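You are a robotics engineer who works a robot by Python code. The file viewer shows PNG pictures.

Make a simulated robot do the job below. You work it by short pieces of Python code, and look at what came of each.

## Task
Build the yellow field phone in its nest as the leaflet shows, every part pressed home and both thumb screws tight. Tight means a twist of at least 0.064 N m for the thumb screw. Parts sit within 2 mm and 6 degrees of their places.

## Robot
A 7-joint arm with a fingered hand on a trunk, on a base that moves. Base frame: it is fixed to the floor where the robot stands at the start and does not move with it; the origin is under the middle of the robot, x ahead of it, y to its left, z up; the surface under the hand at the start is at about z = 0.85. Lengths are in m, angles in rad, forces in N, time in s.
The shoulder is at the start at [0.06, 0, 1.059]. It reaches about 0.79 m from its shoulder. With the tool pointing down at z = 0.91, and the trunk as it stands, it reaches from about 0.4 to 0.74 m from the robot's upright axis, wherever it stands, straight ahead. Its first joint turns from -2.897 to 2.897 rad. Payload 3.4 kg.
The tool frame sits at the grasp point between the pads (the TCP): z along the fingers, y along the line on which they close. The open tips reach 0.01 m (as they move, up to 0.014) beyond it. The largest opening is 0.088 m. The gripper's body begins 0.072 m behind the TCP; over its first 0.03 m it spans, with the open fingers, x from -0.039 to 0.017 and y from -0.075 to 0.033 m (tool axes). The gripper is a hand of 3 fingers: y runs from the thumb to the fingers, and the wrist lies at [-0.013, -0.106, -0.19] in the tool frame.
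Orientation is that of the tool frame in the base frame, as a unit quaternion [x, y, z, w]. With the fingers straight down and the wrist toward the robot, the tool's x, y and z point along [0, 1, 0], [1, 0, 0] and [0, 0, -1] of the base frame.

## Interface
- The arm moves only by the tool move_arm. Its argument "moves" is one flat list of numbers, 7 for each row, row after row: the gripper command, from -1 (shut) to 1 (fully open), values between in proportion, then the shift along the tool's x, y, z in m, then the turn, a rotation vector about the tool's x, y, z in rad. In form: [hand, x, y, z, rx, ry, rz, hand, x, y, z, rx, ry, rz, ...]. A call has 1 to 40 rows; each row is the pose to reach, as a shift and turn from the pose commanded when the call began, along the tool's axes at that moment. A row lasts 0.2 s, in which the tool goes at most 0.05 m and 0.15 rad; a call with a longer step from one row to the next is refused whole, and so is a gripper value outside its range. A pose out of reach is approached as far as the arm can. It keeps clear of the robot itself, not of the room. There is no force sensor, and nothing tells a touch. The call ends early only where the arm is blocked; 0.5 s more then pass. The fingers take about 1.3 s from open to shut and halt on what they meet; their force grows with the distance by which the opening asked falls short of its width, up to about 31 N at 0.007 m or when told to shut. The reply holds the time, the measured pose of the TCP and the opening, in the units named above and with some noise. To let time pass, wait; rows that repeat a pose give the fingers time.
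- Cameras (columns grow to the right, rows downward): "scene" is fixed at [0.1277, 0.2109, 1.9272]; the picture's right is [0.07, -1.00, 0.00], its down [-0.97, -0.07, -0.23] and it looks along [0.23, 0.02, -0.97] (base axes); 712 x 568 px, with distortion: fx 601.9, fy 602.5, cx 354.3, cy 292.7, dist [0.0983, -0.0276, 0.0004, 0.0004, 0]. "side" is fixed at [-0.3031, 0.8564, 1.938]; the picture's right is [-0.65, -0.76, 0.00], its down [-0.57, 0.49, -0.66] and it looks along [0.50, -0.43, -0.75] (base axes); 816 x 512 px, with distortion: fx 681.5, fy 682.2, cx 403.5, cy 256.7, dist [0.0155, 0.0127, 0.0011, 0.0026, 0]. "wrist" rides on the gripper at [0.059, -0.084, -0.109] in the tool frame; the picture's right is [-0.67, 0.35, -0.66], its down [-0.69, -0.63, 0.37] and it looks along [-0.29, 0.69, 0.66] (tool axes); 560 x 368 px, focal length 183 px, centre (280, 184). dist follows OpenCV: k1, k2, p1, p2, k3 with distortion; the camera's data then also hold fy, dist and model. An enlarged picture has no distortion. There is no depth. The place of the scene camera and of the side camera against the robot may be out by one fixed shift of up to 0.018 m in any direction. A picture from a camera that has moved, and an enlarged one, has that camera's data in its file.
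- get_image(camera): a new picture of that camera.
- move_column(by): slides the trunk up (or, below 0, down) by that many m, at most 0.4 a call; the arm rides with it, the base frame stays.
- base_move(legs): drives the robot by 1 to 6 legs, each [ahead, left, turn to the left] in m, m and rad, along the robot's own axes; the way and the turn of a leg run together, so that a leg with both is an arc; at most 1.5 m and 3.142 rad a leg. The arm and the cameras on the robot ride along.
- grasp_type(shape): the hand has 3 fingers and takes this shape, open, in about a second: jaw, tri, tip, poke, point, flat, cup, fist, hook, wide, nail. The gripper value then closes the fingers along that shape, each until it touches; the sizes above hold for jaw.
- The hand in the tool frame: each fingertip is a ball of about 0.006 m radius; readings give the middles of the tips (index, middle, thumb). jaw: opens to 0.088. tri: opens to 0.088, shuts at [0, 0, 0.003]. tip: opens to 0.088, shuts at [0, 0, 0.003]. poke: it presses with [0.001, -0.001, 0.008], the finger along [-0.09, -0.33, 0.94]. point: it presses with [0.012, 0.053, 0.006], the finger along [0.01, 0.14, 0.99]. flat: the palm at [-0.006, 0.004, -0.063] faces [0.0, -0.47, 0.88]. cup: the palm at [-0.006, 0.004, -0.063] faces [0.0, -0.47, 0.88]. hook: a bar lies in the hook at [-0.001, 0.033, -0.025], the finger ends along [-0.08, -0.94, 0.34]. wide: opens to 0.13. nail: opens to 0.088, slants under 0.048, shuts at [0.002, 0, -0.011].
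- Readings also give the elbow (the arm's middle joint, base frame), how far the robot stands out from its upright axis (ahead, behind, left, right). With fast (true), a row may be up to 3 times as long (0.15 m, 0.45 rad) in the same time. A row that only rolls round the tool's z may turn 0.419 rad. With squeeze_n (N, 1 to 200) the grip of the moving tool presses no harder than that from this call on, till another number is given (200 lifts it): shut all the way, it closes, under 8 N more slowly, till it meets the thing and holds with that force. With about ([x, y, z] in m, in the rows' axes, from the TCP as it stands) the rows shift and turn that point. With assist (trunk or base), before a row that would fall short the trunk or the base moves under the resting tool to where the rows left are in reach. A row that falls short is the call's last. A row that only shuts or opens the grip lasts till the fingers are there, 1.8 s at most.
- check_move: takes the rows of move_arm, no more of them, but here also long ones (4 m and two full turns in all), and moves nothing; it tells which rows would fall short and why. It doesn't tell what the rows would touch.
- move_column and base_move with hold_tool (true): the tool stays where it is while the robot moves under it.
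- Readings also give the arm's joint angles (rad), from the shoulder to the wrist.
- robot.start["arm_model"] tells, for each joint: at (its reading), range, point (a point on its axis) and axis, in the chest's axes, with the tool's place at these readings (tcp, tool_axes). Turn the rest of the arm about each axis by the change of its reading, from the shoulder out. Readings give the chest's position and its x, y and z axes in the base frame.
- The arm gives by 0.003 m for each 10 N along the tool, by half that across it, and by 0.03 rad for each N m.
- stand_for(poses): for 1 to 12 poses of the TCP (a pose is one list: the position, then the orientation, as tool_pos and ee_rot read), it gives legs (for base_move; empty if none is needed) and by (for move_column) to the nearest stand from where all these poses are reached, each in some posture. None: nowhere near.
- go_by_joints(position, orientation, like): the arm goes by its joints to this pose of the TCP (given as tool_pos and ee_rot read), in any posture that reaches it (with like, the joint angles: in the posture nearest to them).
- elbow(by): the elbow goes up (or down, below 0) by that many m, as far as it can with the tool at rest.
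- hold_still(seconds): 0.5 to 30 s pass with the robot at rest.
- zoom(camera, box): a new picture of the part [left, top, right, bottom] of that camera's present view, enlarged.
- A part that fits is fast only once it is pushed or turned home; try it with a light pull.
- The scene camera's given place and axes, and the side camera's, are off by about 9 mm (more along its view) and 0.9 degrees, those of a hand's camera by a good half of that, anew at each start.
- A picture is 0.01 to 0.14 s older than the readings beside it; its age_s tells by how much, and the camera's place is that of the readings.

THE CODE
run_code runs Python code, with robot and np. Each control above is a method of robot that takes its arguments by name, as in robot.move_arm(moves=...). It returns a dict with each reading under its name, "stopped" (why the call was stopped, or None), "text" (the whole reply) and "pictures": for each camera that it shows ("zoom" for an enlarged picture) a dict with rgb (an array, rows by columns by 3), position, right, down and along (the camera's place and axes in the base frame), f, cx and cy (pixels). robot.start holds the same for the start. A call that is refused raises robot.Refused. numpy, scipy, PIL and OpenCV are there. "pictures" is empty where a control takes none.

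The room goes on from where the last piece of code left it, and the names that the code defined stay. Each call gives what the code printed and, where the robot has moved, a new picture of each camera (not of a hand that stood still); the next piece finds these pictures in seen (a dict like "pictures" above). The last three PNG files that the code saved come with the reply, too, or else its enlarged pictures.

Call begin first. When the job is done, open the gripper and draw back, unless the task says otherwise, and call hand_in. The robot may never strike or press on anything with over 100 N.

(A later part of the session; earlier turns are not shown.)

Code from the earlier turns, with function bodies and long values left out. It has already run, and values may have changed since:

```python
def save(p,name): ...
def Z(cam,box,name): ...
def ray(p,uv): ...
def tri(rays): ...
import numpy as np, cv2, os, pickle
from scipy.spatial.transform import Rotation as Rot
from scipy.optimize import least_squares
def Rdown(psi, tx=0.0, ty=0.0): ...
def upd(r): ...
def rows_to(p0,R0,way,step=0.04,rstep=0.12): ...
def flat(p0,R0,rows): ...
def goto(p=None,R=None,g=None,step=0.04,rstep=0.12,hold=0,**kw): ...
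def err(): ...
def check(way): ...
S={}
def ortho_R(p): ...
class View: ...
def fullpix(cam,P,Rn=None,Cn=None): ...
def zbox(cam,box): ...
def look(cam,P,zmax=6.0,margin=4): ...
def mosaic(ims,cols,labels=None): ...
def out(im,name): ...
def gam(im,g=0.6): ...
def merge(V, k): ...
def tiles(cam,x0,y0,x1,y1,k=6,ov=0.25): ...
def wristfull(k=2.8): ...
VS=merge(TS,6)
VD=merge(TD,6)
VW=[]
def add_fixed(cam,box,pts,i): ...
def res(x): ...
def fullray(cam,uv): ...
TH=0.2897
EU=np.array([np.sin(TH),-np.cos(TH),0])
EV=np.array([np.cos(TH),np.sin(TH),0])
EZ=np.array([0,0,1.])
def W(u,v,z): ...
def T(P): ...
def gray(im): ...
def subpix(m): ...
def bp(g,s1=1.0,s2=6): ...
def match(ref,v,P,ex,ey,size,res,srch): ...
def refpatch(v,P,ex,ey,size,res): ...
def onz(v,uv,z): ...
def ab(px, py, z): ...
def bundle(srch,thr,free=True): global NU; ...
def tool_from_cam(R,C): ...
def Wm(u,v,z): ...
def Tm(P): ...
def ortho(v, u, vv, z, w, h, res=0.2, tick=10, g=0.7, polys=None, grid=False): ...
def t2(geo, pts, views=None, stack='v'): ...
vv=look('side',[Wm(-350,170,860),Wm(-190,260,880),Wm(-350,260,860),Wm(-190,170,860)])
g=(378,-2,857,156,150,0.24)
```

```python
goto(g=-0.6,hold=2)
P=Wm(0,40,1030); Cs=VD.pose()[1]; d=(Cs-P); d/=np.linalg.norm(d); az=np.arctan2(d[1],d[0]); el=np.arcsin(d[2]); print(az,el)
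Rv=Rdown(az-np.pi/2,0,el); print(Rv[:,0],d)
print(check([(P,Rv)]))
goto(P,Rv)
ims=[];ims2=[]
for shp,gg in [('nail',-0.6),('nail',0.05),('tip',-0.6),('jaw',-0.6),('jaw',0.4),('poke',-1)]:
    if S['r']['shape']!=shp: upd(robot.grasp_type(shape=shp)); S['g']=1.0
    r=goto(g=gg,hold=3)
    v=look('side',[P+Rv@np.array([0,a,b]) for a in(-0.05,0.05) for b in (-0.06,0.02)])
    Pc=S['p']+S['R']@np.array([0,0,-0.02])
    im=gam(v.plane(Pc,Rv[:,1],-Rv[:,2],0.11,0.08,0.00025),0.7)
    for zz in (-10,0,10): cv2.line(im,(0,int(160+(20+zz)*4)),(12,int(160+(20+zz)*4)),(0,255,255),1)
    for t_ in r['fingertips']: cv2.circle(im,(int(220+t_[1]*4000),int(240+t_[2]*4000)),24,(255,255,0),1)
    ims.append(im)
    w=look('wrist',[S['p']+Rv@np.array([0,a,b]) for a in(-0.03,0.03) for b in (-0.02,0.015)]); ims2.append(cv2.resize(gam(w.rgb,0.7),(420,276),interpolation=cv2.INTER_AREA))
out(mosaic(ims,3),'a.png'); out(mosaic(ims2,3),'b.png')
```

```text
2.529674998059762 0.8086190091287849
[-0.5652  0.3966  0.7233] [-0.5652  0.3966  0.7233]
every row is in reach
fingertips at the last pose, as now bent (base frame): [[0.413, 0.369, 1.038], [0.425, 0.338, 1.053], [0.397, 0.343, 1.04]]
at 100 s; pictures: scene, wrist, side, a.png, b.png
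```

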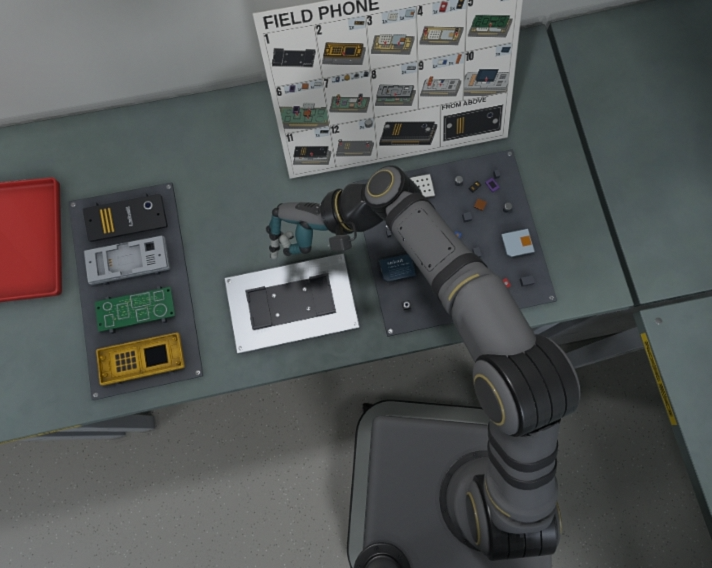

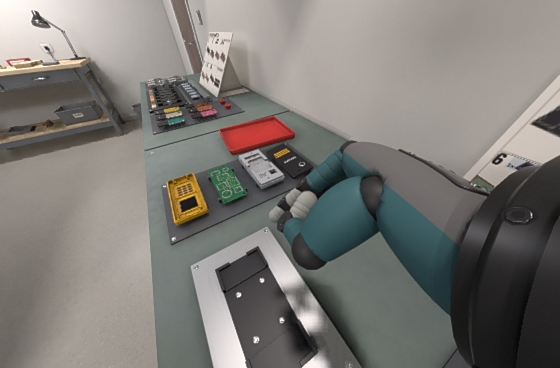

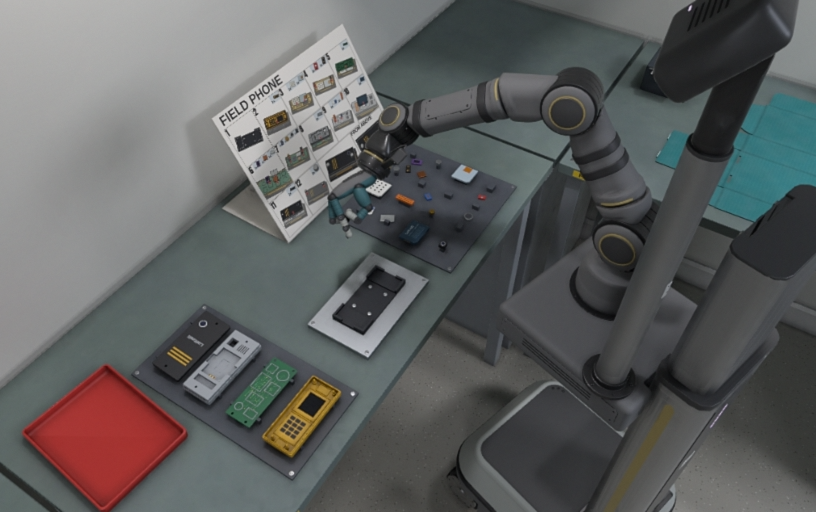

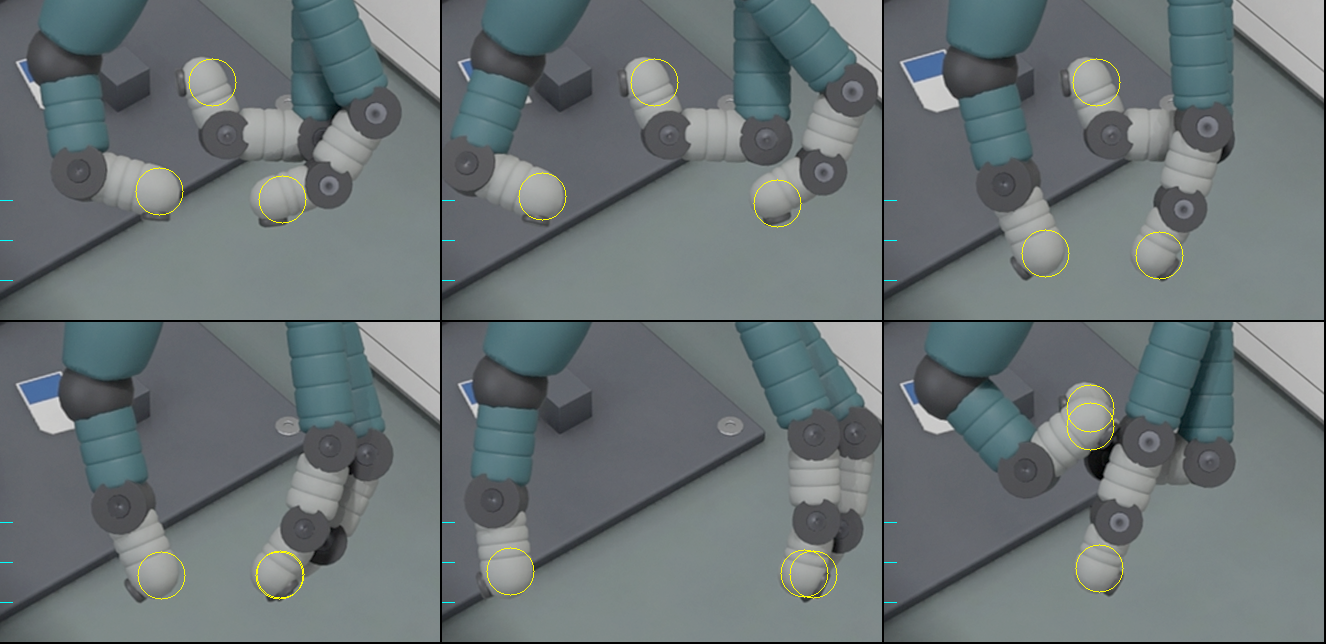

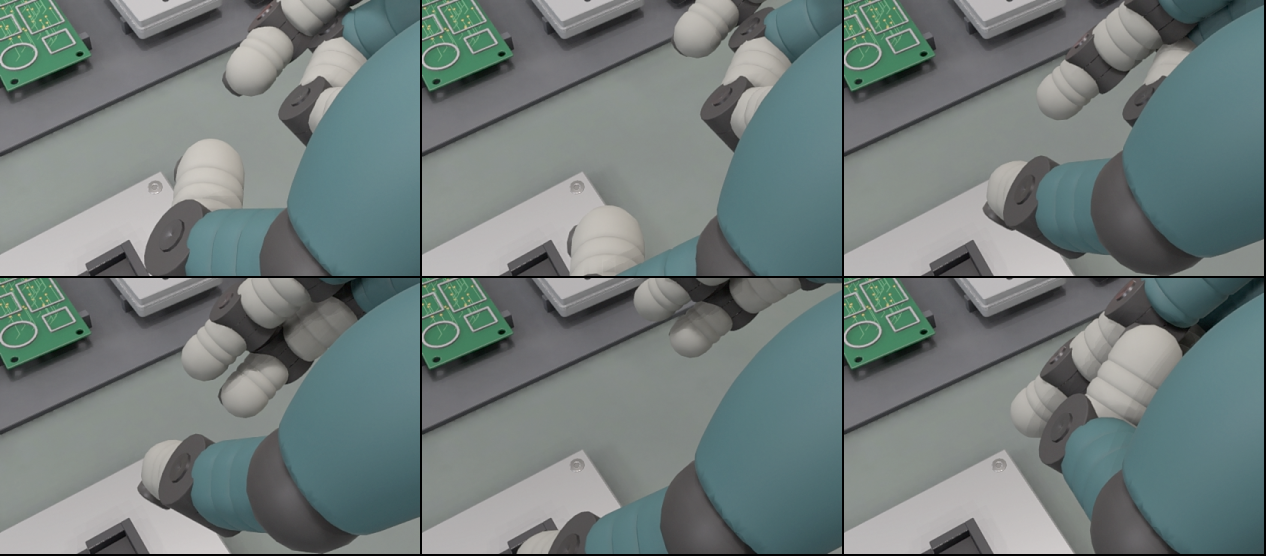

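```python
lib=r'''
# ---- models: mm, origin at bottom centre; poses (R,t) in the table frame, mm
RT=np.column_stack([EU,EV,EZ])
def seg(A,B,ns=None,ds=0.7,trim=0.5):
    A,B=np.array(A,float),np.array(B,float); L=np.linalg.norm(B-A); d=(B-A)/L; n=max(1,int((L-2*trim)/ds))
    ns=[(0,0,1)] if ns is None else ns
    return [np.r_[A+d*(trim+(L-2*trim)*(i+.5)/n),d,ns[0],ns[-1]] for i in range(n)]
def loop(poly,z,**k): return sum([seg((*poly[i],z),(*poly[(i+1)%len(poly)],z),**k) for i in range(len(poly))],[])
def rect(a,b,cu=0,cv=0): return [(cu-a/2,cv-b/2),(cu+a/2,cv-b/2),(cu+a/2,cv+b/2),(cu-a/2,cv+b/2)]
def cham(a,b,c): return [(-a/2+c,-b/2),(a/2,-b/2),(a/2,b/2),(-a/2,b/2),(-a/2,-b/2+c)]
def circ(r,z,cu=0,cv=0,side=False,ds=0.7):
    n=max(8,int(2*np.pi*r/ds)); o=[]
    for t in np.arange(n)*2*np.pi/n:
        c,s=np.cos(t),np.sin(t); nn=(c,s,0) if side else (0,0,1); o.append(np.r_[cu+r*c,cv+r*s,z,-s,c,0,nn,nn])
    return o
def prism(poly,h,z0=0,**k):
    o=[]; n=len(poly); N=[]
    for i in range(n):
        d=np.subtract(poly[(i+1)%n],poly[i]); d=d/np.linalg.norm(d); N.append((d[1],-d[0],0))
    for i in range(n):
        a,b=poly[i],poly[(i+1)%n]
        o+=seg((*a,h),(*b,h),[(0,0,1),N[i]],**k)+seg((*a,z0),(*b,z0),[(0,0,-1),N[i]],**k)
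        if h-z0>2.5: o+=seg((*a,z0),(*a,h),[N[i-1],N[i]],**k)
    return o
def cyl(r,h,z0=0): return circ(r,h)+circ(r,z0,side=True)
def Rz(a): return Rot.from_rotvec([0,0,a]).as_matrix()
def pose(u,v,z,yaw=0): return Rz(np.radians(yaw)),np.array([u,v,z],float)
def pstr(P):
    e=Rot.from_matrix(P[0]).as_euler('xyz',degrees=True); return '(%.2f %.2f %.2f | %.2f %.2f yaw %.2f)'%(*P[1],*e)
def mul(A,B): return A[0]@B[0],A[0]@B[1]+A[1]
def inv(A): return A[0].T,-A[0].T@A[1]
def toT(p,R): return RT.T@R,Tm(p)
def toW(P): return Wm(*P[1]),RT@P[0]
def camT(v): R,C=v.pose(); return RT.T@R,Tm(C)
def prj(v,CT,X):
    q=(X-CT[1])@CT[0]; z=np.maximum(q[...,2],1e-3); return np.stack([v.cx-0.5+v.f*q[...,0]/z,v.cy-0.5+v.f*q[...,1]/z],-1)
def grads(v,sig):
    c=v.__dict__.setdefault('_g',{})
    if sig not in c:
        im=cv2.GaussianBlur((v.rgb/255.).astype(np.float32)**0.6,(0,0),sig)
        c[sig]=(cv2.Sobel(im,cv2.CV_32F,1,0,ksize=3)*sig*0.31,cv2.Sobel(im,cv2.CV_32F,0,1,ksize=3)*sig*0.31)
    return c[sig]
def resp(v,uv,n,sig):
    gx,gy=grads(v,sig); sh=uv.shape[:-1]; m=uv.reshape(-1,sh[-1] if len(sh)>1 else 1,2).astype(np.float32)
    a=cv2.remap(gx,m[...,0],m[...,1],cv2.INTER_LINEAR).reshape(*sh,3); b=cv2.remap(gy,m[...,0],m[...,1],cv2.INTER_LINEAR).reshape(*sh,3)
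    g=np.linalg.norm(a*n[...,0:1]+b*n[...,1:2],axis=-1); t=np.linalg.norm(-a*n[...,1:2]+b*n[...,0:1],axis=-1)
    return np.maximum(g-t,0)
def visible(v,M,P,occ=None):
    CT=camT(v); X=M[:,:3]@P[0].T+P[1]; e=CT[1]-X; dist=np.linalg.norm(e,axis=1); e/=dist[:,None]
    ok=np.maximum(((M[:,6:9]@P[0].T)*e).sum(1),((M[:,9:12]@P[0].T)*e).sum(1))>0.12
    uv=prj(v,CT,X); H,Wd=v.rgb.shape[:2]; ok&=(uv[:,0]>6)&(uv[:,0]<Wd-7)&(uv[:,1]>6)&(uv[:,1]<H-7)&((X-CT[1])@CT[0][:,2]>10)
    for c,r in (getattr(v,'occ',[]) if occ is None else occ):
        d=c-X; t=(d*e).sum(1); ok&=~((np.linalg.norm(d-t[:,None]*e,axis=1)<r)&(t>-r*0.3))
    if getattr(v,'mask',None) is not None:
        ok&=~v.mask[uv[:,1].clip(0,H-1).astype(int),uv[:,0].clip(0,Wd-1).astype(int)]
    t2_=prj(v,CT,X+0.2*M[:,3:6]@P[0].T)-uv; t2_/=np.linalg.norm(t2_,axis=1)[:,None]+1e-9
    return ok,uv,np.stack([-t2_[:,1],t2_[:,0]],-1),v.f/np.maximum((X-CT[1])@CT[0][:,2],1)
def dP(P,x): return Rot.from_rotvec(x[3:]).as_matrix()@P[0],P[1]+x[:3]
def coarse(V,M,P,rng,yaws=(0,),st=0.4):
    best=(-1,P); G=np.stack(np.meshgrid(*[np.arange(-round(r/st),round(r/st)+1)*st for r in rng],indexing='ij'),-1).reshape(-1,3)
    for yw in yaws:
        Q=(Rz(np.radians(yw))@P[0],P[1]); sc=np.zeros(len(G))
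        for v in V:
            ok,uv,n,s=visible(v,M,Q)
            if ok.sum()<5: continue
            idx=np.where(ok)[0]; idx=idx[::max(1,len(idx)//200)]
            X=M[idx,:3]@Q[0].T+Q[1]; sig=float(np.clip(round(np.median(s[ok])*0.3),1.5,4))
            r=resp(v,prj(v,camT(v),X[None]+G[:,None]),n[idx][None],sig); sc+=np.tanh(r/0.08).mean(1)*np.sqrt(len(idx))
        k=sc.argmax()
        if sc[k]>best[0]: best=(sc[k],(Q[0],Q[1]+G[k]))
    return best[1]
def fit(V,M,P,sig=(2,2,2,.1,.1,.1),rs=(1.0,0.6,0.4,0.3,0.3),P0=None,verbose=True,name='',thr=0.018):
    M=np.asarray(M); P0=P if P0 is None else P0; sig=np.array(sig,float)
    for r in rs:
        D=[]
        for v in V:
            ok,uv,n,s=visible(v,M,P)
            if ok.sum()<4: D.append(None); continue
            uv,n,s,m=uv[ok],n[ok],s[ok],M[ok]; k=np.linspace(-1,1,21); rp=np.maximum(r*s,2.0)
            R_=resp(v,uv[:,None]+n[:,None]*(k[None,:,None]*rp[:,None,None]),n[:,None],1.2)
            pk=np.zeros_like(R_,bool); pk[:,1:-1]=(R_[:,1:-1]>=R_[:,:-2])&(R_[:,1:-1]>R_[:,2:])
            j=(np.sqrt(R_)*pk*np.exp(-0.5*(k/0.8)**2)).argmax(1).clip(1,19); i=np.arange(len(j)); a,b,c=R_[i,j-1],R_[i,j],R_[i,j+1]
            g=pk[i,j]&(b>thr); off=(k[j]+0.1*(a-c)/(2*(a-2*b+c)-1e-9))*rp
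            D.append((v,camT(v),m[g,:3],(uv+n*off[:,None])[g],n[g],s[g],np.sqrt(np.tanh(b[g]/0.08)),len(g)))
        def f(x):
            Q=dP(P,x); o=[((prj(v,CT,X@Q[0].T+Q[1])-uv)*n).sum(1)*w/(s*r*0.3+0.2) for v,CT,X,uv,n,s,w,_ in [d for d in D if d]]
            e=np.concatenate(o) if o else np.zeros(0); e=np.sign(e)*np.sqrt(np.log1p(e*e))*0.5
            return np.r_[e,np.r_[Q[1]-P0[1],Rot.from_matrix(Q[0]@P0[0].T).as_rotvec()]/sig]
        so=least_squares(f,np.zeros(6),x_scale=[.1,.1,.1,.003,.003,.003],diff_step=None,max_nfev=15); P=dP(P,so.x)
    info=[]
    for d in D:
        if d:
            v,CT,X,uv,n,s,w,N=d; e=((prj(v,CT,X@P[0].T+P[1])-uv)*n).sum(1)/s
            info.append('%s %d/%d %.2f'%(v.cam,(abs(e)<0.15).sum(),N,np.median(abs(e)) if len(e) else 9))
    try: sd=np.sqrt(np.diag(np.linalg.inv(so.jac.T@so.jac)))
    except Exception: sd=np.ones(6)*9
    if verbose: print(name,pstr(P),info,'sd',np.round(sd[:3],2))
    return P
def locate(v,M,P,rng=(1.6,1.6,0),verbose=False):
    # correct a wrist view by a static model whose pose P is known
    v.fix=None; Q=coarse([v],M,P,rng); Q=fit([v],M,Q,sig=(.8,.8,.8,.002,.002,.002),P0=P,verbose=verbose,name='locate')
    CT=mul(mul(P,inv(Q)),camT(v)); v.fix=(RT@CT[0],Wm(*CT[1])); return toT(*tool_from_cam(*v.fix))
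def draw(v,items,size=420,pad=6,g=0.7,crop=None):
    CT=camT(v); M,P=items[0][:2]; X=(np.asarray(M)[:,:3]@P[0].T+P[1]) if crop is None else np.array(crop,float); uv=prj(v,CT,X); s=v.f/np.linalg.norm(CT[1]-X.mean(0))
    c=(uv.min(0)+uv.max(0))/2; L=(uv.max(0)-uv.min(0)).max()+2*pad*s; k=size/L
    A=np.array([[k,0,size/2-k*c[0]],[0,k,size/2-k*c[1]]]); im=gam(cv2.warpAffine(v.rgb if k>0.8 else cv2.GaussianBlur(v.rgb,(0,0),0.4/k),A,(size,size),flags=cv2.INTER_CUBIC),g)
    for j,it in enumerate(items):
        ok,uv,n,_=visible(v,np.asarray(it[0]),it[1]); col=[(0,255,255),(255,0,255),(255,255,0)][j%3]
        for x,y in uv[ok]*k+A[:,2]: cv2.circle(im,(int(x*16),int(y*16)),10,col,-1,cv2.LINE_AA,4)
    return im
'''
open('/workdir/lib6.py','w').write(lib); exec(lib)
MOD={}; PO={}
keys=sum([loop(rect(7.05,9.5,-39.3+8.78*i,0.85+10.92*j),2.15,trim=1.8) for i in range(4) for j in(-1,0,1)],[])
MOD['housing']=np.array(loop(rect(37.65,33.7,24.88,-0.08),2.15,ds=1.0)+keys+loop(rect(133.4,55.5),11.0,ds=1.5,trim=3))
PO['housing']=pose(-270.36,-44.66,866.2)
MOD['keypad']=np.array(prism(cham(46,42,6),3.6)); PO['keypad']=pose(273.6,163.2,866.2,-1)
MOD['display']=np.array(prism(cham(48,44,6),4.5)+loop(rect(16.9,17.7,14.7,0),4.5)); PO['display']=pose(420.07,20.5,866.2)
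MOD['mic']=np.array(prism(rect(9.8,15.8),5.1)); PO['mic']=pose(383.4,-45.2,854.2,16)
MOD['ear']=np.array(prism(rect(11.6,22),4.8)); PO['ear']=pose(375.5,146.35,854.2,-59.5)
MOD['purple']=np.array(prism(rect(15.7,23.8),4.5)); PO['purple']=pose(407.85,142.6,854.2,20)
MOD['brown']=np.array(prism(rect(17.6,17.6),4.0)); PO['brown']=pose(376.8,110.3,854.2,-38.2)
MOD['shield']=np.array(prism(rect(29.6,19.7),4.3)); PO['shield']=pose(212.35,98.25,854.2,-59)
MOD['blue']=np.array(prism(rect(11.7,17.6),5.1)); PO['blue']=pose(319.1,58.2,854.2,-35.8)
MOD['motor']=np.array(cyl(5.9,5.1)); PO['motor']=pose(272.19,20.41,866.2)
MOD['spk']=np.array(cyl(9.8,5.2)+circ(7.4,5.4)); PO['spk']=pose(313.19,-48.66,854.2)
MOD['cam']=np.array(prism(rect(13.8,13.8),9)+circ(4.9,9.4)+circ(3.4,9.4)); PO['cam']=pose(198.4,-49.47,866.2)
MOD['sim']=np.array(loop(cham(24.8,14.8,3),1.0)); PO['sim']=pose(214.6,146.35,854.2,16)
MOD['ant']=np.array(prism(rect(11.8,41.8),5.9)); PO['ant']=pose(272.15,90.4,866.2)
MOD['bat']=np.array(prism(cham(58,42,6),5.5)); PO['bat']=pose(198.3,20.6,866.2)
MOD['scr']=np.array(circ(6.6,8.3)); PO['scr1']=pose(346.03,160.5,866.2); PO['scr2']=pose(420.23,90.67,866.2)
ims=[]
for n in ['housing','keypad','display','mic','ear','purple','brown','shield','blue','motor','spk','cam','sim','ant','bat']:
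    V=[VS,VD]+([VW[8],VW[7]] if n=='housing' else [VW[0],VW[1]])
    PO[n]=fit(V,MOD[n],PO[n],name=n,rs=(0.6,0.4,0.3),sig=(1,1,.5,.01,.01,.05))
    if n!='housing': ims+=[draw(v,[(MOD[n],PO[n])],size=200,pad=2) for v in (VD,VW[1])]
out(mosaic(ims,6),'a.png')
```

```text
housing (-270.37 -44.62 866.38 | 0.45 -0.02 yaw -0.04) ['scene 477/658 0.09', 'side 432/658 0.10', 'wrist 419/658 0.10', 'wrist 357/628 0.12'] sd [0.01 0.01 0.03]
keypad (273.68 163.28 866.31 | -0.23 0.18 yaw -1.02) ['scene 130/364 0.17', 'side 215/364 0.12', 'wrist 147/372 0.18', 'wrist 140/311 0.17'] sd [0.02 0.04 0.04]
display (420.05 20.60 866.18 | -1.31 -0.00 yaw -0.23) ['scene 224/478 0.13', 'side 219/478 0.15', 'wrist 216/478 0.14', 'wrist 193/362 0.12'] sd [0.04 0.03 0.07]
mic (383.62 -44.90 853.88 | 0.26 -0.95 yaw 15.83) ['scene 57/97 0.13', 'side 51/97 0.13', 'wrist 87/114 0.08', 'wrist 63/92 0.07'] sd [0.05 0.05 0.11]
ear (375.62 146.71 854.01 | -0.21 -0.21 yaw -59.87) ['scene 88/150 0.12', 'side 39/115 0.25', 'wrist 34/150 0.30', 'wrist 5/150 0.36'] sd [0.07 0.08 0.11]
purple (407.94 142.75 854.02 | -0.01 -0.85 yaw 21.28) ['scene 107/174 0.10', 'side 79/148 0.14', 'wrist 86/174 0.15', 'wrist 39/174 0.17'] sd [0.06 0.07 0.1 ]
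brown (376.65 110.29 854.23 | 0.82 0.03 yaw -37.36) ['scene 93/123 0.07', 'side 83/150 0.12', 'wrist 67/150 0.16', 'wrist 2/150 0.39'] sd [0.06 0.06 0.09]
shield (212.29 98.32 854.14 | -0.09 0.58 yaw -59.39) ['scene 123/210 0.06', 'side 93/180 0.12', 'wrist 71/166 0.18', 'wrist 90/166 0.13'] sd [0.03 0.04 0.06]
blue (318.98 58.33 854.30 | 0.94 -0.14 yaw -36.43) ['scene 82/101 0.07', 'side 83/129 0.10', 'wrist 80/129 0.11', 'wrist 92/129 0.08'] sd [0.04 0.05 0.07]
motor (272.17 20.49 866.06 | -0.20 -0.15 yaw -5.90) ['scene 30/71 0.12', 'side 41/75 0.07', 'wrist 31/74 0.15', 'wrist 23/72 0.18'] sd [0.06 0.07 0.1 ]
spk (313.06 -48.66 854.15 | 0.21 -0.79 yaw -2.05) ['scene 145/183 0.07', 'side 103/192 0.12', 'wrist 116/181 0.09', 'wrist 131/153 0.06'] sd [0.04 0.04 0.06]
cam (198.22 -49.46 866.45 | 0.12 -0.15 yaw -0.52) ['scene 87/185 0.15', 'side 107/214 0.14', 'wrist 98/185 0.12', 'wrist 100/185 0.13'] sd [0.06 0.05 0.04]
sim (214.59 146.28 854.49 | 1.79 -0.66 yaw 16.26) ['scene 79/101 0.08', 'side 57/101 0.13', 'wrist 34/101 0.24', 'wrist 38/101 0.25'] sd [0.05 0.05 0.08]
ant (272.16 90.51 866.05 | 0.21 -0.52 yaw 0.16) ['scene 126/240 0.11', 'side 130/240 0.12', 'wrist 87/240 0.16', 'wrist 88/240 0.17'] sd [0.04 0.05 0.05]
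bat (197.74 20.46 866.54 | -1.03 0.87 yaw 0.40) ['scene 188/371 0.11', 'side 252/427 0.11', 'wrist 254/419 0.12', 'wrist 290/419 0.09'] sd [0.02 0.03 0.04]
at 100 s; pictures: a.png
```

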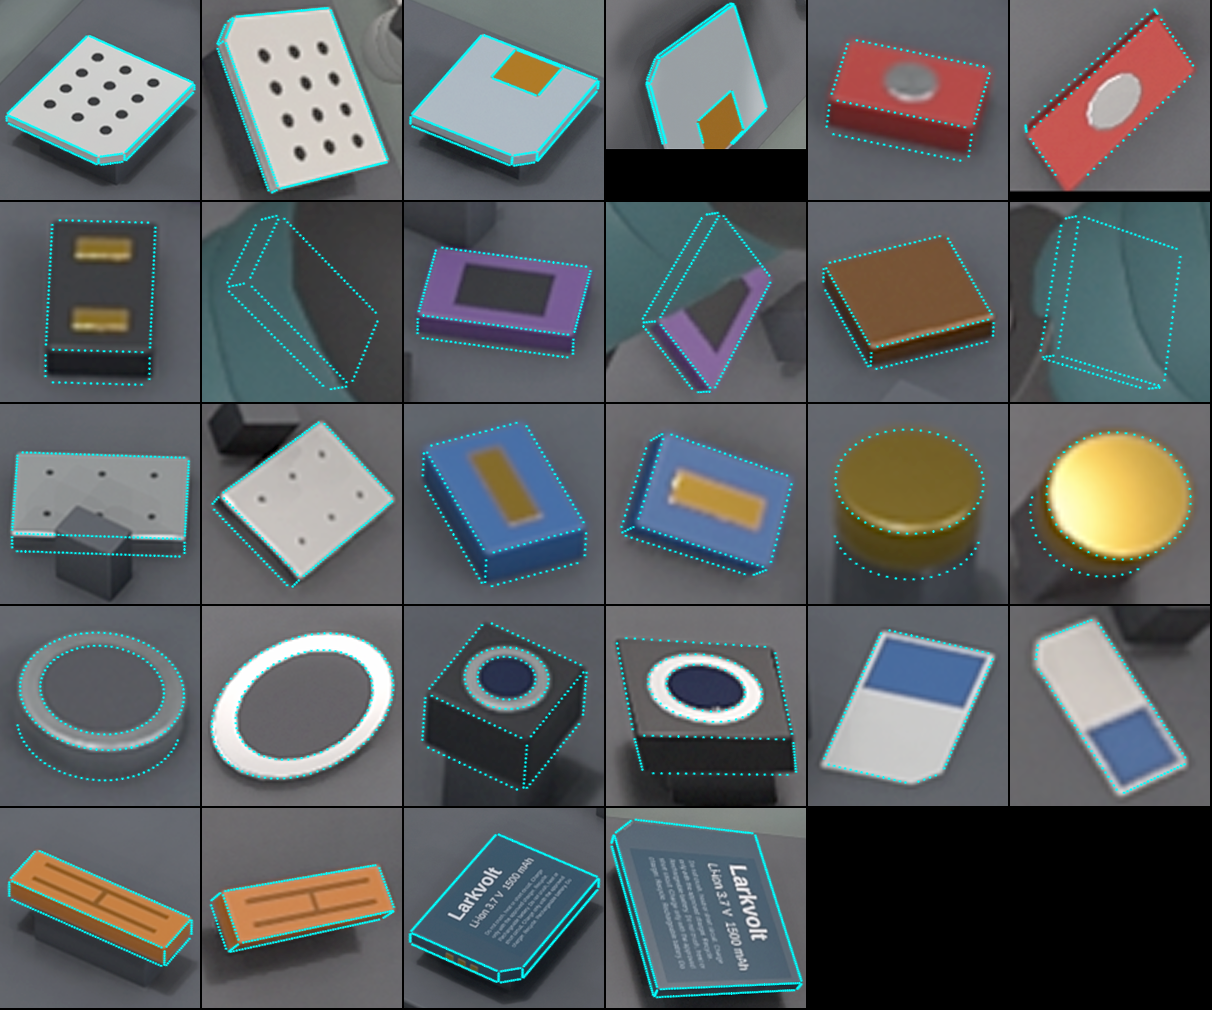

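```python
lib=r'''
def fitscale(V,M,P,fixz=None,r=0.5,its=4):
    M=np.array(M); sc=np.ones(3); P=(Rz(Rot.from_matrix(P[0]).as_euler('xyz')[2]),P[1].copy())
    if fixz is not None: P[1][2]=fixz
    for it in range(its):
        D=[]
        for v in V:
            ok,uv,n,s=visible(v,M,P)
            if ok.sum()<4: continue
            uv,n,s,m=uv[ok],n[ok],s[ok],M[ok]; k=np.linspace(-1,1,21); rp=np.maximum(r*s,2.0)
            R_=resp(v,uv[:,None]+n[:,None]*(k[None,:,None]*rp[:,None,None]),n[:,None],1.2)
            j=(R_*np.exp(-0.5*(k/0.9)**2))[:,1:-1].argmax(1)+1; i=np.arange(len(j)); a,b,c=R_[i,j-1],R_[i,j],R_[i,j+1]
            g=(b>=a)&(b>c)&(b>0.02); off=(k[j]+0.1*(a-c)/(2*(a-2*b+c)-1e-9))*rp
            D.append((v,camT(v),m[g,:3],(uv+n*off[:,None])[g],n[g],s[g]))
        def f(x):
            Q=dP(P,np.r_[x[:2],0,0,0,x[2]])
            return np.r_[np.concatenate([((prj(v,CT,(X*(1+x[3:]))@Q[0].T+Q[1])-uv)*n).sum(1)/s/0.1 for v,CT,X,uv,n,s in D]),x[2:]/0.05]
        x=least_squares(f,np.zeros(6),loss='cauchy').x; P=dP(P,np.r_[x[:2],0,0,0,x[2]]); M[:,:3]*=1+x[3:]
    return M,P
def Rt(yaw=0,tx=0,ty=0):
    # tool axes in the base frame; yaw in degrees from the table's v axis, tilts about the tool's x,y in degrees
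    return Rdown(TH+np.radians(yaw),np.radians(tx),np.radians(ty))
def cmdT(): return toT(S['cp'],S['cR'])
def readT(): return toT(S['p'],S['R'])
def go(u=None,v=None,z=None,R=None,**k):
    c=Tm(S['cp']); return goto(Wm(c[0] if u is None else u,c[1] if v is None else v,c[2] if z is None else z),R,**k)
def rel(du=0,dv=0,dz=0,**k):
    c=Tm(S['cp']); return go(c[0]+du,c[1]+dv,c[2]+dz,**k)
def gap2g(mm): return mm/44.0-1
def shape(s):
    upd(robot.grasp_type(shape=s)); S['g']=1.0
def st():
    r=S['r']; print('t',r['time_s'],'cmd',Tm(S['cp']).round(2),'read-cmd',(Tm(S['p'])-Tm(S['cp'])).round(1),'gap',round(r['finger_gap']*1000,1),'tips',(np.array(r['fingertips'])*1000).round(1).tolist())
def settle(t=0.5): upd(robot.hold_still(seconds=t))
def box(P,a,b,z0=0,z1=5): return [Wm(*(P[0]@np.array([i*a/2,j*b/2,z])+P[1])) for i in(-1,1) for j in(-1,1) for z in (z0,z1)]
def tipsT(H=None):
    H=readT() if H is None else H
    return [H[0]@(np.array(t)*1000)+H[1] for t in S['r']['fingertips']]
'''
open('/workdir/lib7.py','w').write(lib); exec(lib)
DIM={}
for n in ['keypad','display','mic','ear','purple','brown','shield','blue','motor','spk','cam','sim','ant','bat']:
    V=[VS,VD]+([VW[0],VW[1]] if n not in('ear','brown','purple') else [VW[0]])
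    M,P=fitscale(V,MOD[n],PO[n],fixz=854.2 if PO[n][1][2]<860 else 866.2)
    MOD[n],PO[n]=M,P; DIM[n]=np.r_[np.ptp(M[:,0]),np.ptp(M[:,1]),M[:,2].max()]; print(n,pstr(P),DIM[n].round(2))
nest=[]
for su in(-1,1):
    for sv in(-1,1):
        pl=[(su*40,sv*35.6),(su*74.55,sv*35.6),(su*74.55,sv*13.5),(su*70.5,sv*13.5),(su*70.5,sv*31.55),(su*40,sv*31.55)]
        nest+=loop(pl,6.0,ds=1.0)
for a in(-28.35,28.35):
    for b in(-18.1,18.1): nest+=circ(3.5,-3.2,a,b)
MOD['nest']=np.array(nest); PO['nest']=fit([VS,VD],MOD['nest'],pose(-0.55,0.39,869.15,0.06),name='nest',sig=(1,1,.3,.002,.002,.01))
for n,v in [('housing',-44.6),('pcb',45),('frame',135),('cover',216)]:
    print(n,robot.stand_for(poses=[list(Wm(-270,v,z))+list(Rot.from_matrix(Rt()).as_quat()) for z in (872,950)])['text'])
print(check([(Wm(0,0,1000),Rt()),(Wm(-270,-44.6,950),Rt()),(Wm(-270,-44.6,872),Rt())]))
```

```text
keypad (273.69 163.43 866.20 | 0.00 0.00 yaw -1.08) [46.17 41.83  3.53]
display (420.01 20.63 866.20 | 0.00 0.00 yaw 0.03) [48.09 43.63  4.41]
mic (383.61 -44.89 854.20 | 0.00 0.00 yaw 15.78) [ 9.82 15.91  4.52]
ear (375.77 146.95 854.20 | 0.00 0.00 yaw -59.90) [11.61 21.58  4.36]
purple (408.08 142.96 854.20 | 0.00 0.00 yaw 21.34) [16.17 23.84  3.97]
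brown (376.59 110.25 854.20 | 0.00 0.00 yaw -37.41) [17.68 17.93  3.95]
shield (212.29 98.38 854.20 | 0.00 0.00 yaw -59.46) [29.81 19.85  4.16]
blue (318.96 58.36 854.20 | 0.00 0.00 yaw -36.62) [11.84 17.66  5.09]
motor (272.16 20.47 866.20 | 0.00 0.00 yaw -5.51) [11.3  11.63  5.11]
spk (313.00 -48.70 854.20 | 0.00 0.00 yaw -0.62) [19.43 19.59  5.55]
cam (198.21 -49.46 866.20 | 0.00 0.00 yaw -0.46) [13.7  13.74  9.61]
sim (214.71 146.38 854.20 | 0.00 0.00 yaw 16.08) [25.44 15.26  1.08]
ant (272.12 90.57 866.20 | 0.00 0.00 yaw 0.17) [12.03 41.96  5.65]
bat (198.03 20.51 866.20 | 0.00 0.00 yaw 0.07) [57.68 41.53  5.63]
nest (-0.91 0.38 869.46 | 0.14 -0.07 yaw 0.03) ['scene 235/548 0.15', 'side 285/548 0.14'] sd [0.03 0.03 0.06]
housing legs: [[0.0, 0.15, 0.0]]
by: 0.0
pcb legs: [[0.0, 0.15, 0.0]]
by: 0.0
frame legs: [[0.0, 0.225, 0.0]]
by: 0.0
cover legs: [[0.075, 0.3, 0.0]]
by: -0.1
every row is in reach
fingertips at the last pose, as now bent (base frame): [[0.24, 0.596, 0.87], [0.24, 0.587, 0.911], [0.237, 0.598, 0.906]]
at 100 s; pictures: scene, wrist, side
```

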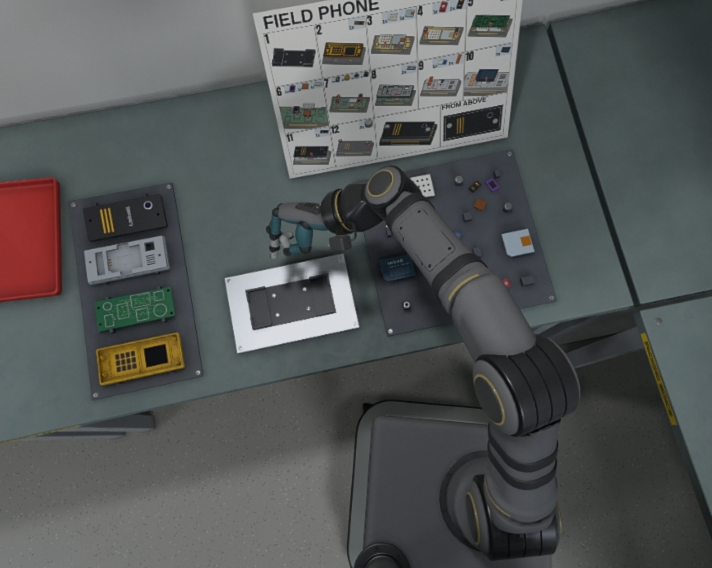

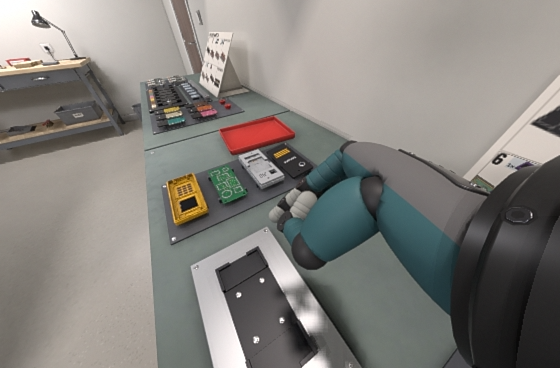

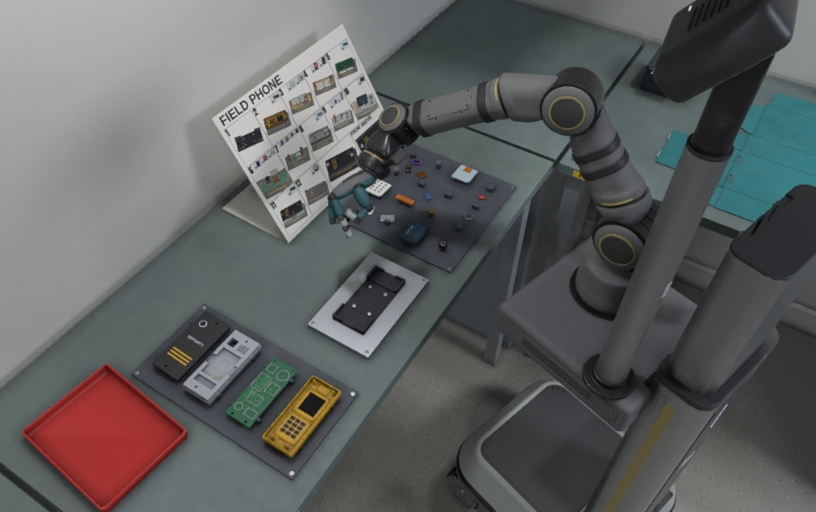

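```python
go(0,0,1000,Rt()); shape('tri'); go(-270.4,-44.6,950,g=gap2g(76)); go(z=905); settle()
PO['housing']=pose(-270.37,-44.64,866.2,-0.03)
def hand(M,P,a,b,z0=0,z1=10,rng=(1.6,1.6,0),verbose=False):
    v=look('wrist',box(P,a,b,z0,z1)); H=locate(v,M,P,rng,verbose); v.H=H; return v
def dstr(H,G): return 'd=%s rot(mrad)=%s'%((H[1]-G[1]).round(2),(Rot.from_matrix(H[0]@G[0].T).as_rotvec()*1000).round(1))
for d in [(0,0,0),(0.3,0,0),(0.3,0,0),(0,0.3,0),(0,0.3,0),(-0.3,0,0),(0,-0.3,0),(0,0,-0.5),(0,0,-0.5)]:
    rel(*d); settle(); v=hand(MOD['housing'],PO['housing'],140,62,verbose=(d==(0,0,0))); print(d,dstr(v.H,cmdT()),v.H[1].round(2))
print(S['r']['joint angles'])
out(draw(v,[(MOD['housing'],PO['housing'])],size=800),'a.png')
```

```text
locate (-270.44 -44.87 867.20 | -0.03 0.04 yaw -0.01) ['wrist 403/658 0.08'] sd [0.04 0.08 0.12]
(0, 0, 0) d=[ 0.9   0.53 -2.19] rot(mrad)=[-0.7 -3.4  0.5] [-269.5   -44.07  902.81]
(0.3, 0, 0) d=[ 0.61  0.53 -2.22] rot(mrad)=[-0.7 -3.5  0.5] [-269.49  -44.07  902.78]
(0.3, 0, 0) d=[ 1.17  0.79 -1.93] rot(mrad)=[-0.7 -3.3  0.7] [-268.63  -43.81  903.07]
(0, 0.3, 0) d=[ 1.17  0.49 -1.94] rot(mrad)=[-0.7 -3.3  0.7] [-268.63  -43.81  903.06]
(0, 0.3, 0) d=[ 1.03  0.68 -1.59] rot(mrad)=[-1.4 -3.7  0.1] [-268.77  -43.32  903.41]
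(-0.3, 0, 0) d=[ 0.07  0.39 -1.32] rot(mrad)=[-1.3 -2.6  0.6] [-270.03  -43.61  903.68]
(0, -0.3, 0) d=[ 0.08  0.7  -1.32] rot(mrad)=[-1.2 -2.5  0.7] [-270.02  -43.6   903.68]
(0, 0, -0.5) d=[ 0.08  0.72 -0.83] rot(mrad)=[-1.4 -2.5  0.7] [-270.02  -43.58  903.67]
(0, 0, -0.5) d=[ 0.95  1.02 -1.09] rot(mrad)=[-3.  -2.8  0.1] [-269.15  -43.28  902.91]
[-1.391, 1.108, 0.068, 0.733, -0.723, 1.103, 1.393]
at 116 s; pictures: scene, wrist, side, a.png
```

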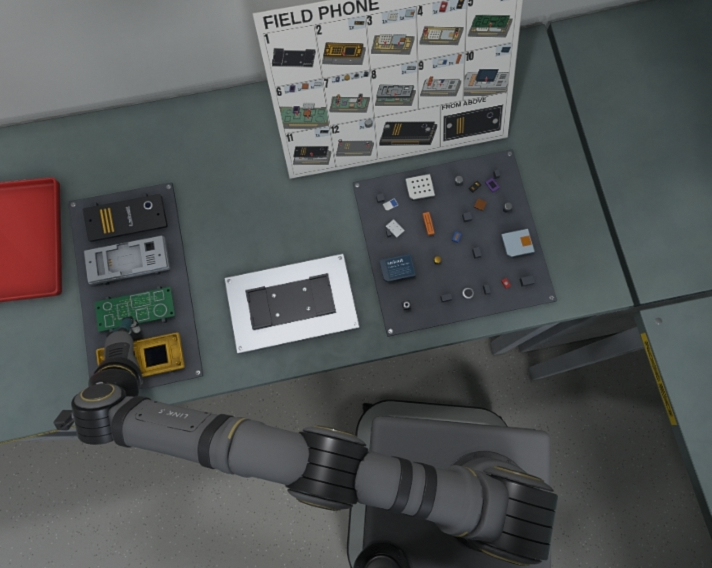

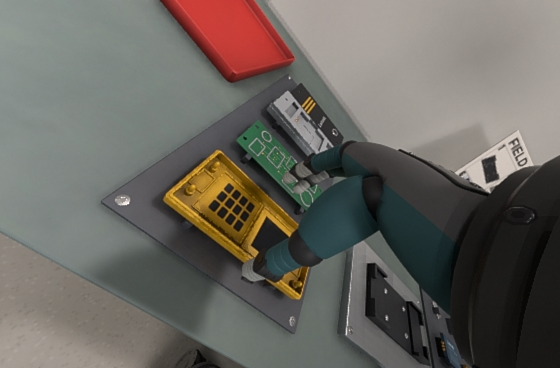

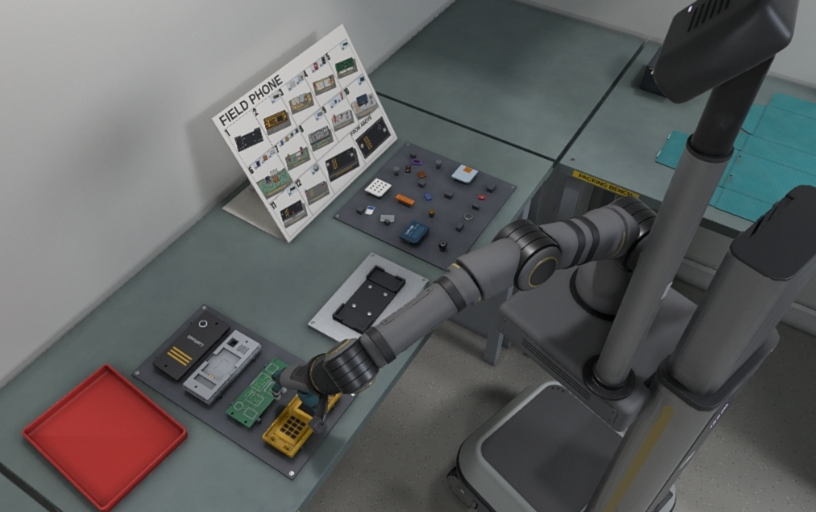

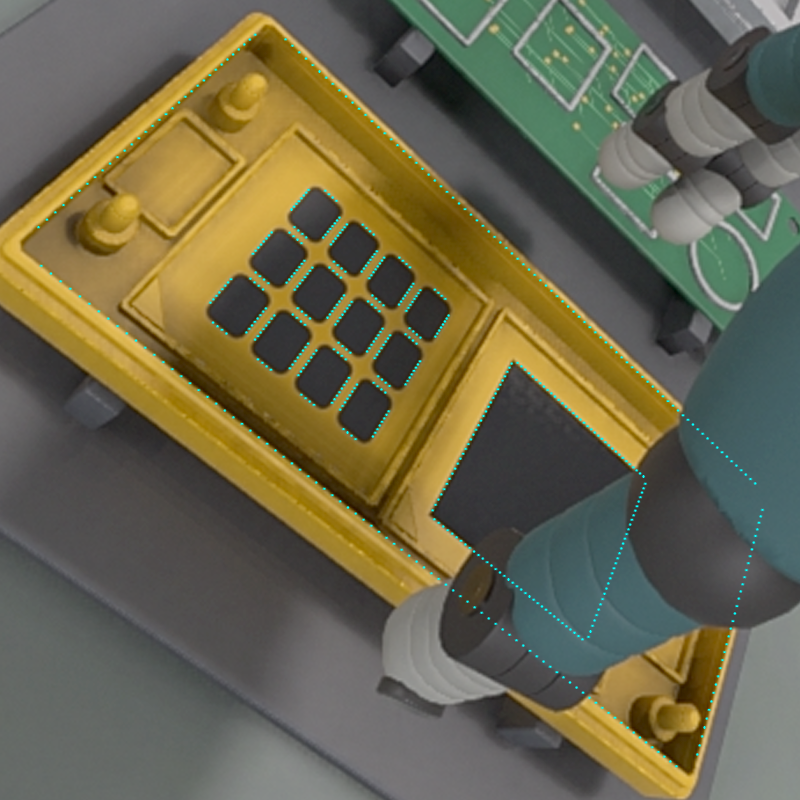

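```python
go(-271.0,-45.2,876.0,step=0.012); settle(); v=hand(MOD['housing'],PO['housing'],140,62); print(pstr(v.H)); st()
goto(g=-1,hold=1,squeeze_n=15); settle(); st()
rel(dz=25,step=0.008); settle(); st()
v=look('wrist',box((np.eye(3),PO['housing'][1]+[0,0,25]),140,62,0,10))
P=(PO['housing'][0],PO['housing'][1]+[0,0,25]); P=coarse([v],MOD['housing'],P,(2,2,2),st=0.5); P=fit([v],MOD['housing'],P,name='held')
print(pstr(mul(inv(toT(*tool_from_cam(*v.pose()))),P)))
out(draw(v,[(MOD['housing'],P)],size=700),'a.png')
```

```text
(-269.39 -44.98 875.23 | -179.98 0.12 yaw -179.93)
t 117.5 cmd [-271.   -45.2  876. ] read-cmd [1.1 0.6 0.1] gap 76.2 tips [[6.7, 43.3, 2.7], [-7.0, 44.2, 4.3], [-0.9, -44.8, 2.0]]
t 119.6 cmd [-271.   -45.2  876. ] read-cmd [1.1 0.6 0. ] gap 55.9 tips [[6.4, 34.9, 3.9], [-7.2, 35.8, 3.3], [0.2, -35.3, 3.3]]
t 121.4 cmd [-271.   -45.2  901. ] read-cmd [-0.9 -0.2 -1.7] gap 57.0 tips [[6.4, 34.9, 3.9], [-7.2, 35.8, 3.3], [1.0, -33.4, 3.1]]
held (-271.18 -44.85 890.17 | 0.12 -0.17 yaw -0.21) ['wrist 395/658 0.09'] sd [0.04 0.11 0.12]
(1.18 0.07 8.82 | -179.87 0.12 yaw -179.71)
at 121 s; pictures: scene, wrist, side, a.png
```

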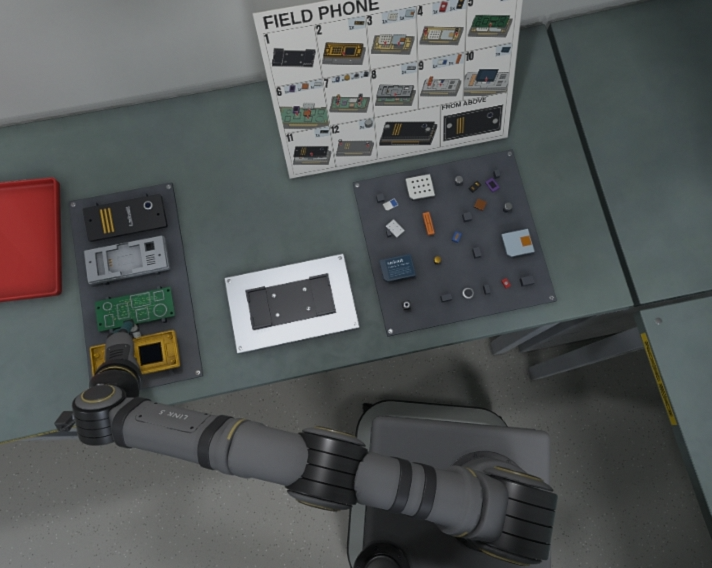

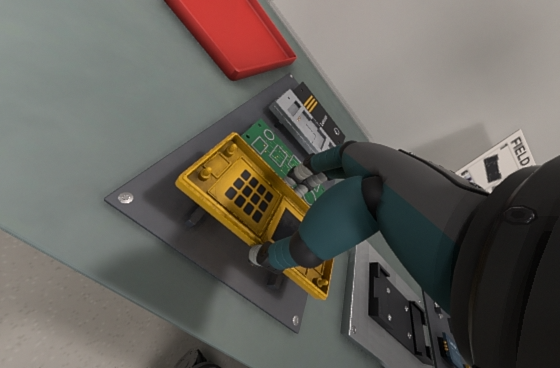

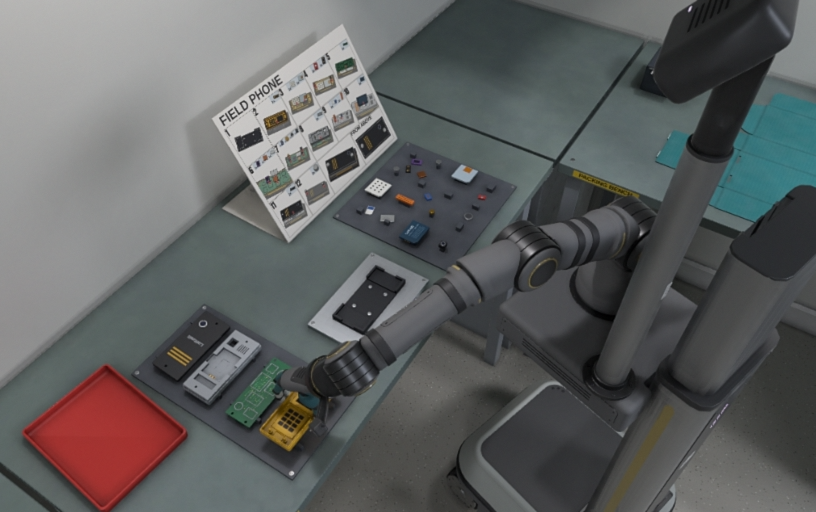

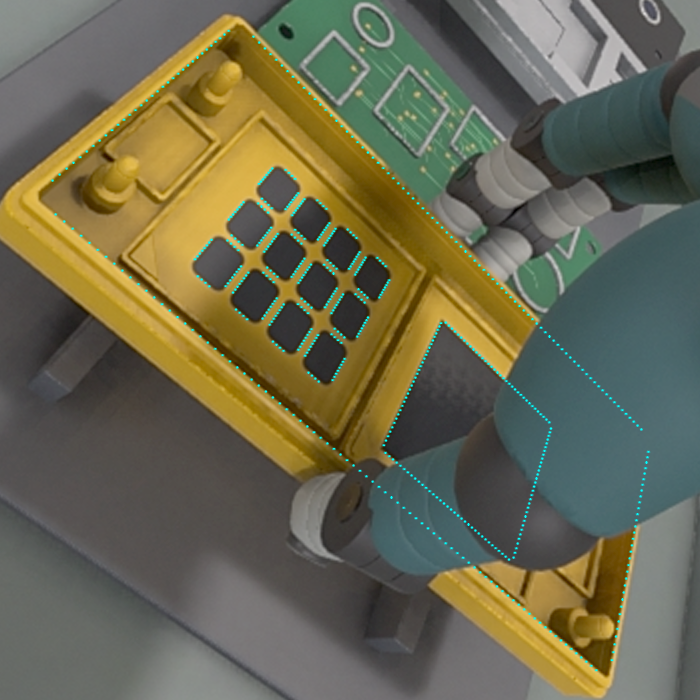

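```python
go(z=930,step=0.02); go(0.5,0.3,930,step=0.03); go(z=887.5,step=0.015); settle()
def fixed(P,a,b,z0=0,z1=10,cs=('scene','side')): return [look(c,box(P,a,b,z0,z1)) for c in cs]
P=pose(-0.6,0.3,878.6); V=fixed(P,140,62)
P=coarse(V,MOD['housing'],P,(2,2,2),st=0.5); P=fit(V,MOD['housing'],P,name='held'); st()
w=look('wrist',box(P,150,72,-8,10)); H=locate(w,MOD['housing'],P,verbose=True); print(dstr(H,cmdT()))
NEST=pose(-0.55,0.39,869.15,0.06)
out(mosaic([draw(v,[(MOD['housing'],P),(MOD['nest'],NEST)],size=620) for v in (V[0],w)],2),'a.png')
```

```text
held (-0.65 1.27 877.71 | 0.25 1.75 yaw 0.36) ['scene 211/658 0.14', 'side 430/658 0.06'] sd [0.03 0.03 0.07]
t 126.6 cmd [  0.5   0.3 887.5] read-cmd [ 0.   0.5 -1.3] gap 54.3 tips [[7.8, 34.5, 2.7], [-7.9, 35.5, 3.3], [0.2, -34.4, 2.1]]
locate (0.00 1.43 877.93 | 0.22 1.87 yaw 0.30) ['wrist 334/658 0.11'] sd [0.05 0.1  0.12]
d=[-0.1   0.59 -1.39] rot(mrad)=[-0.7 -3.4  1.7]
at 127 s; pictures: scene, wrist, side, a.png
```

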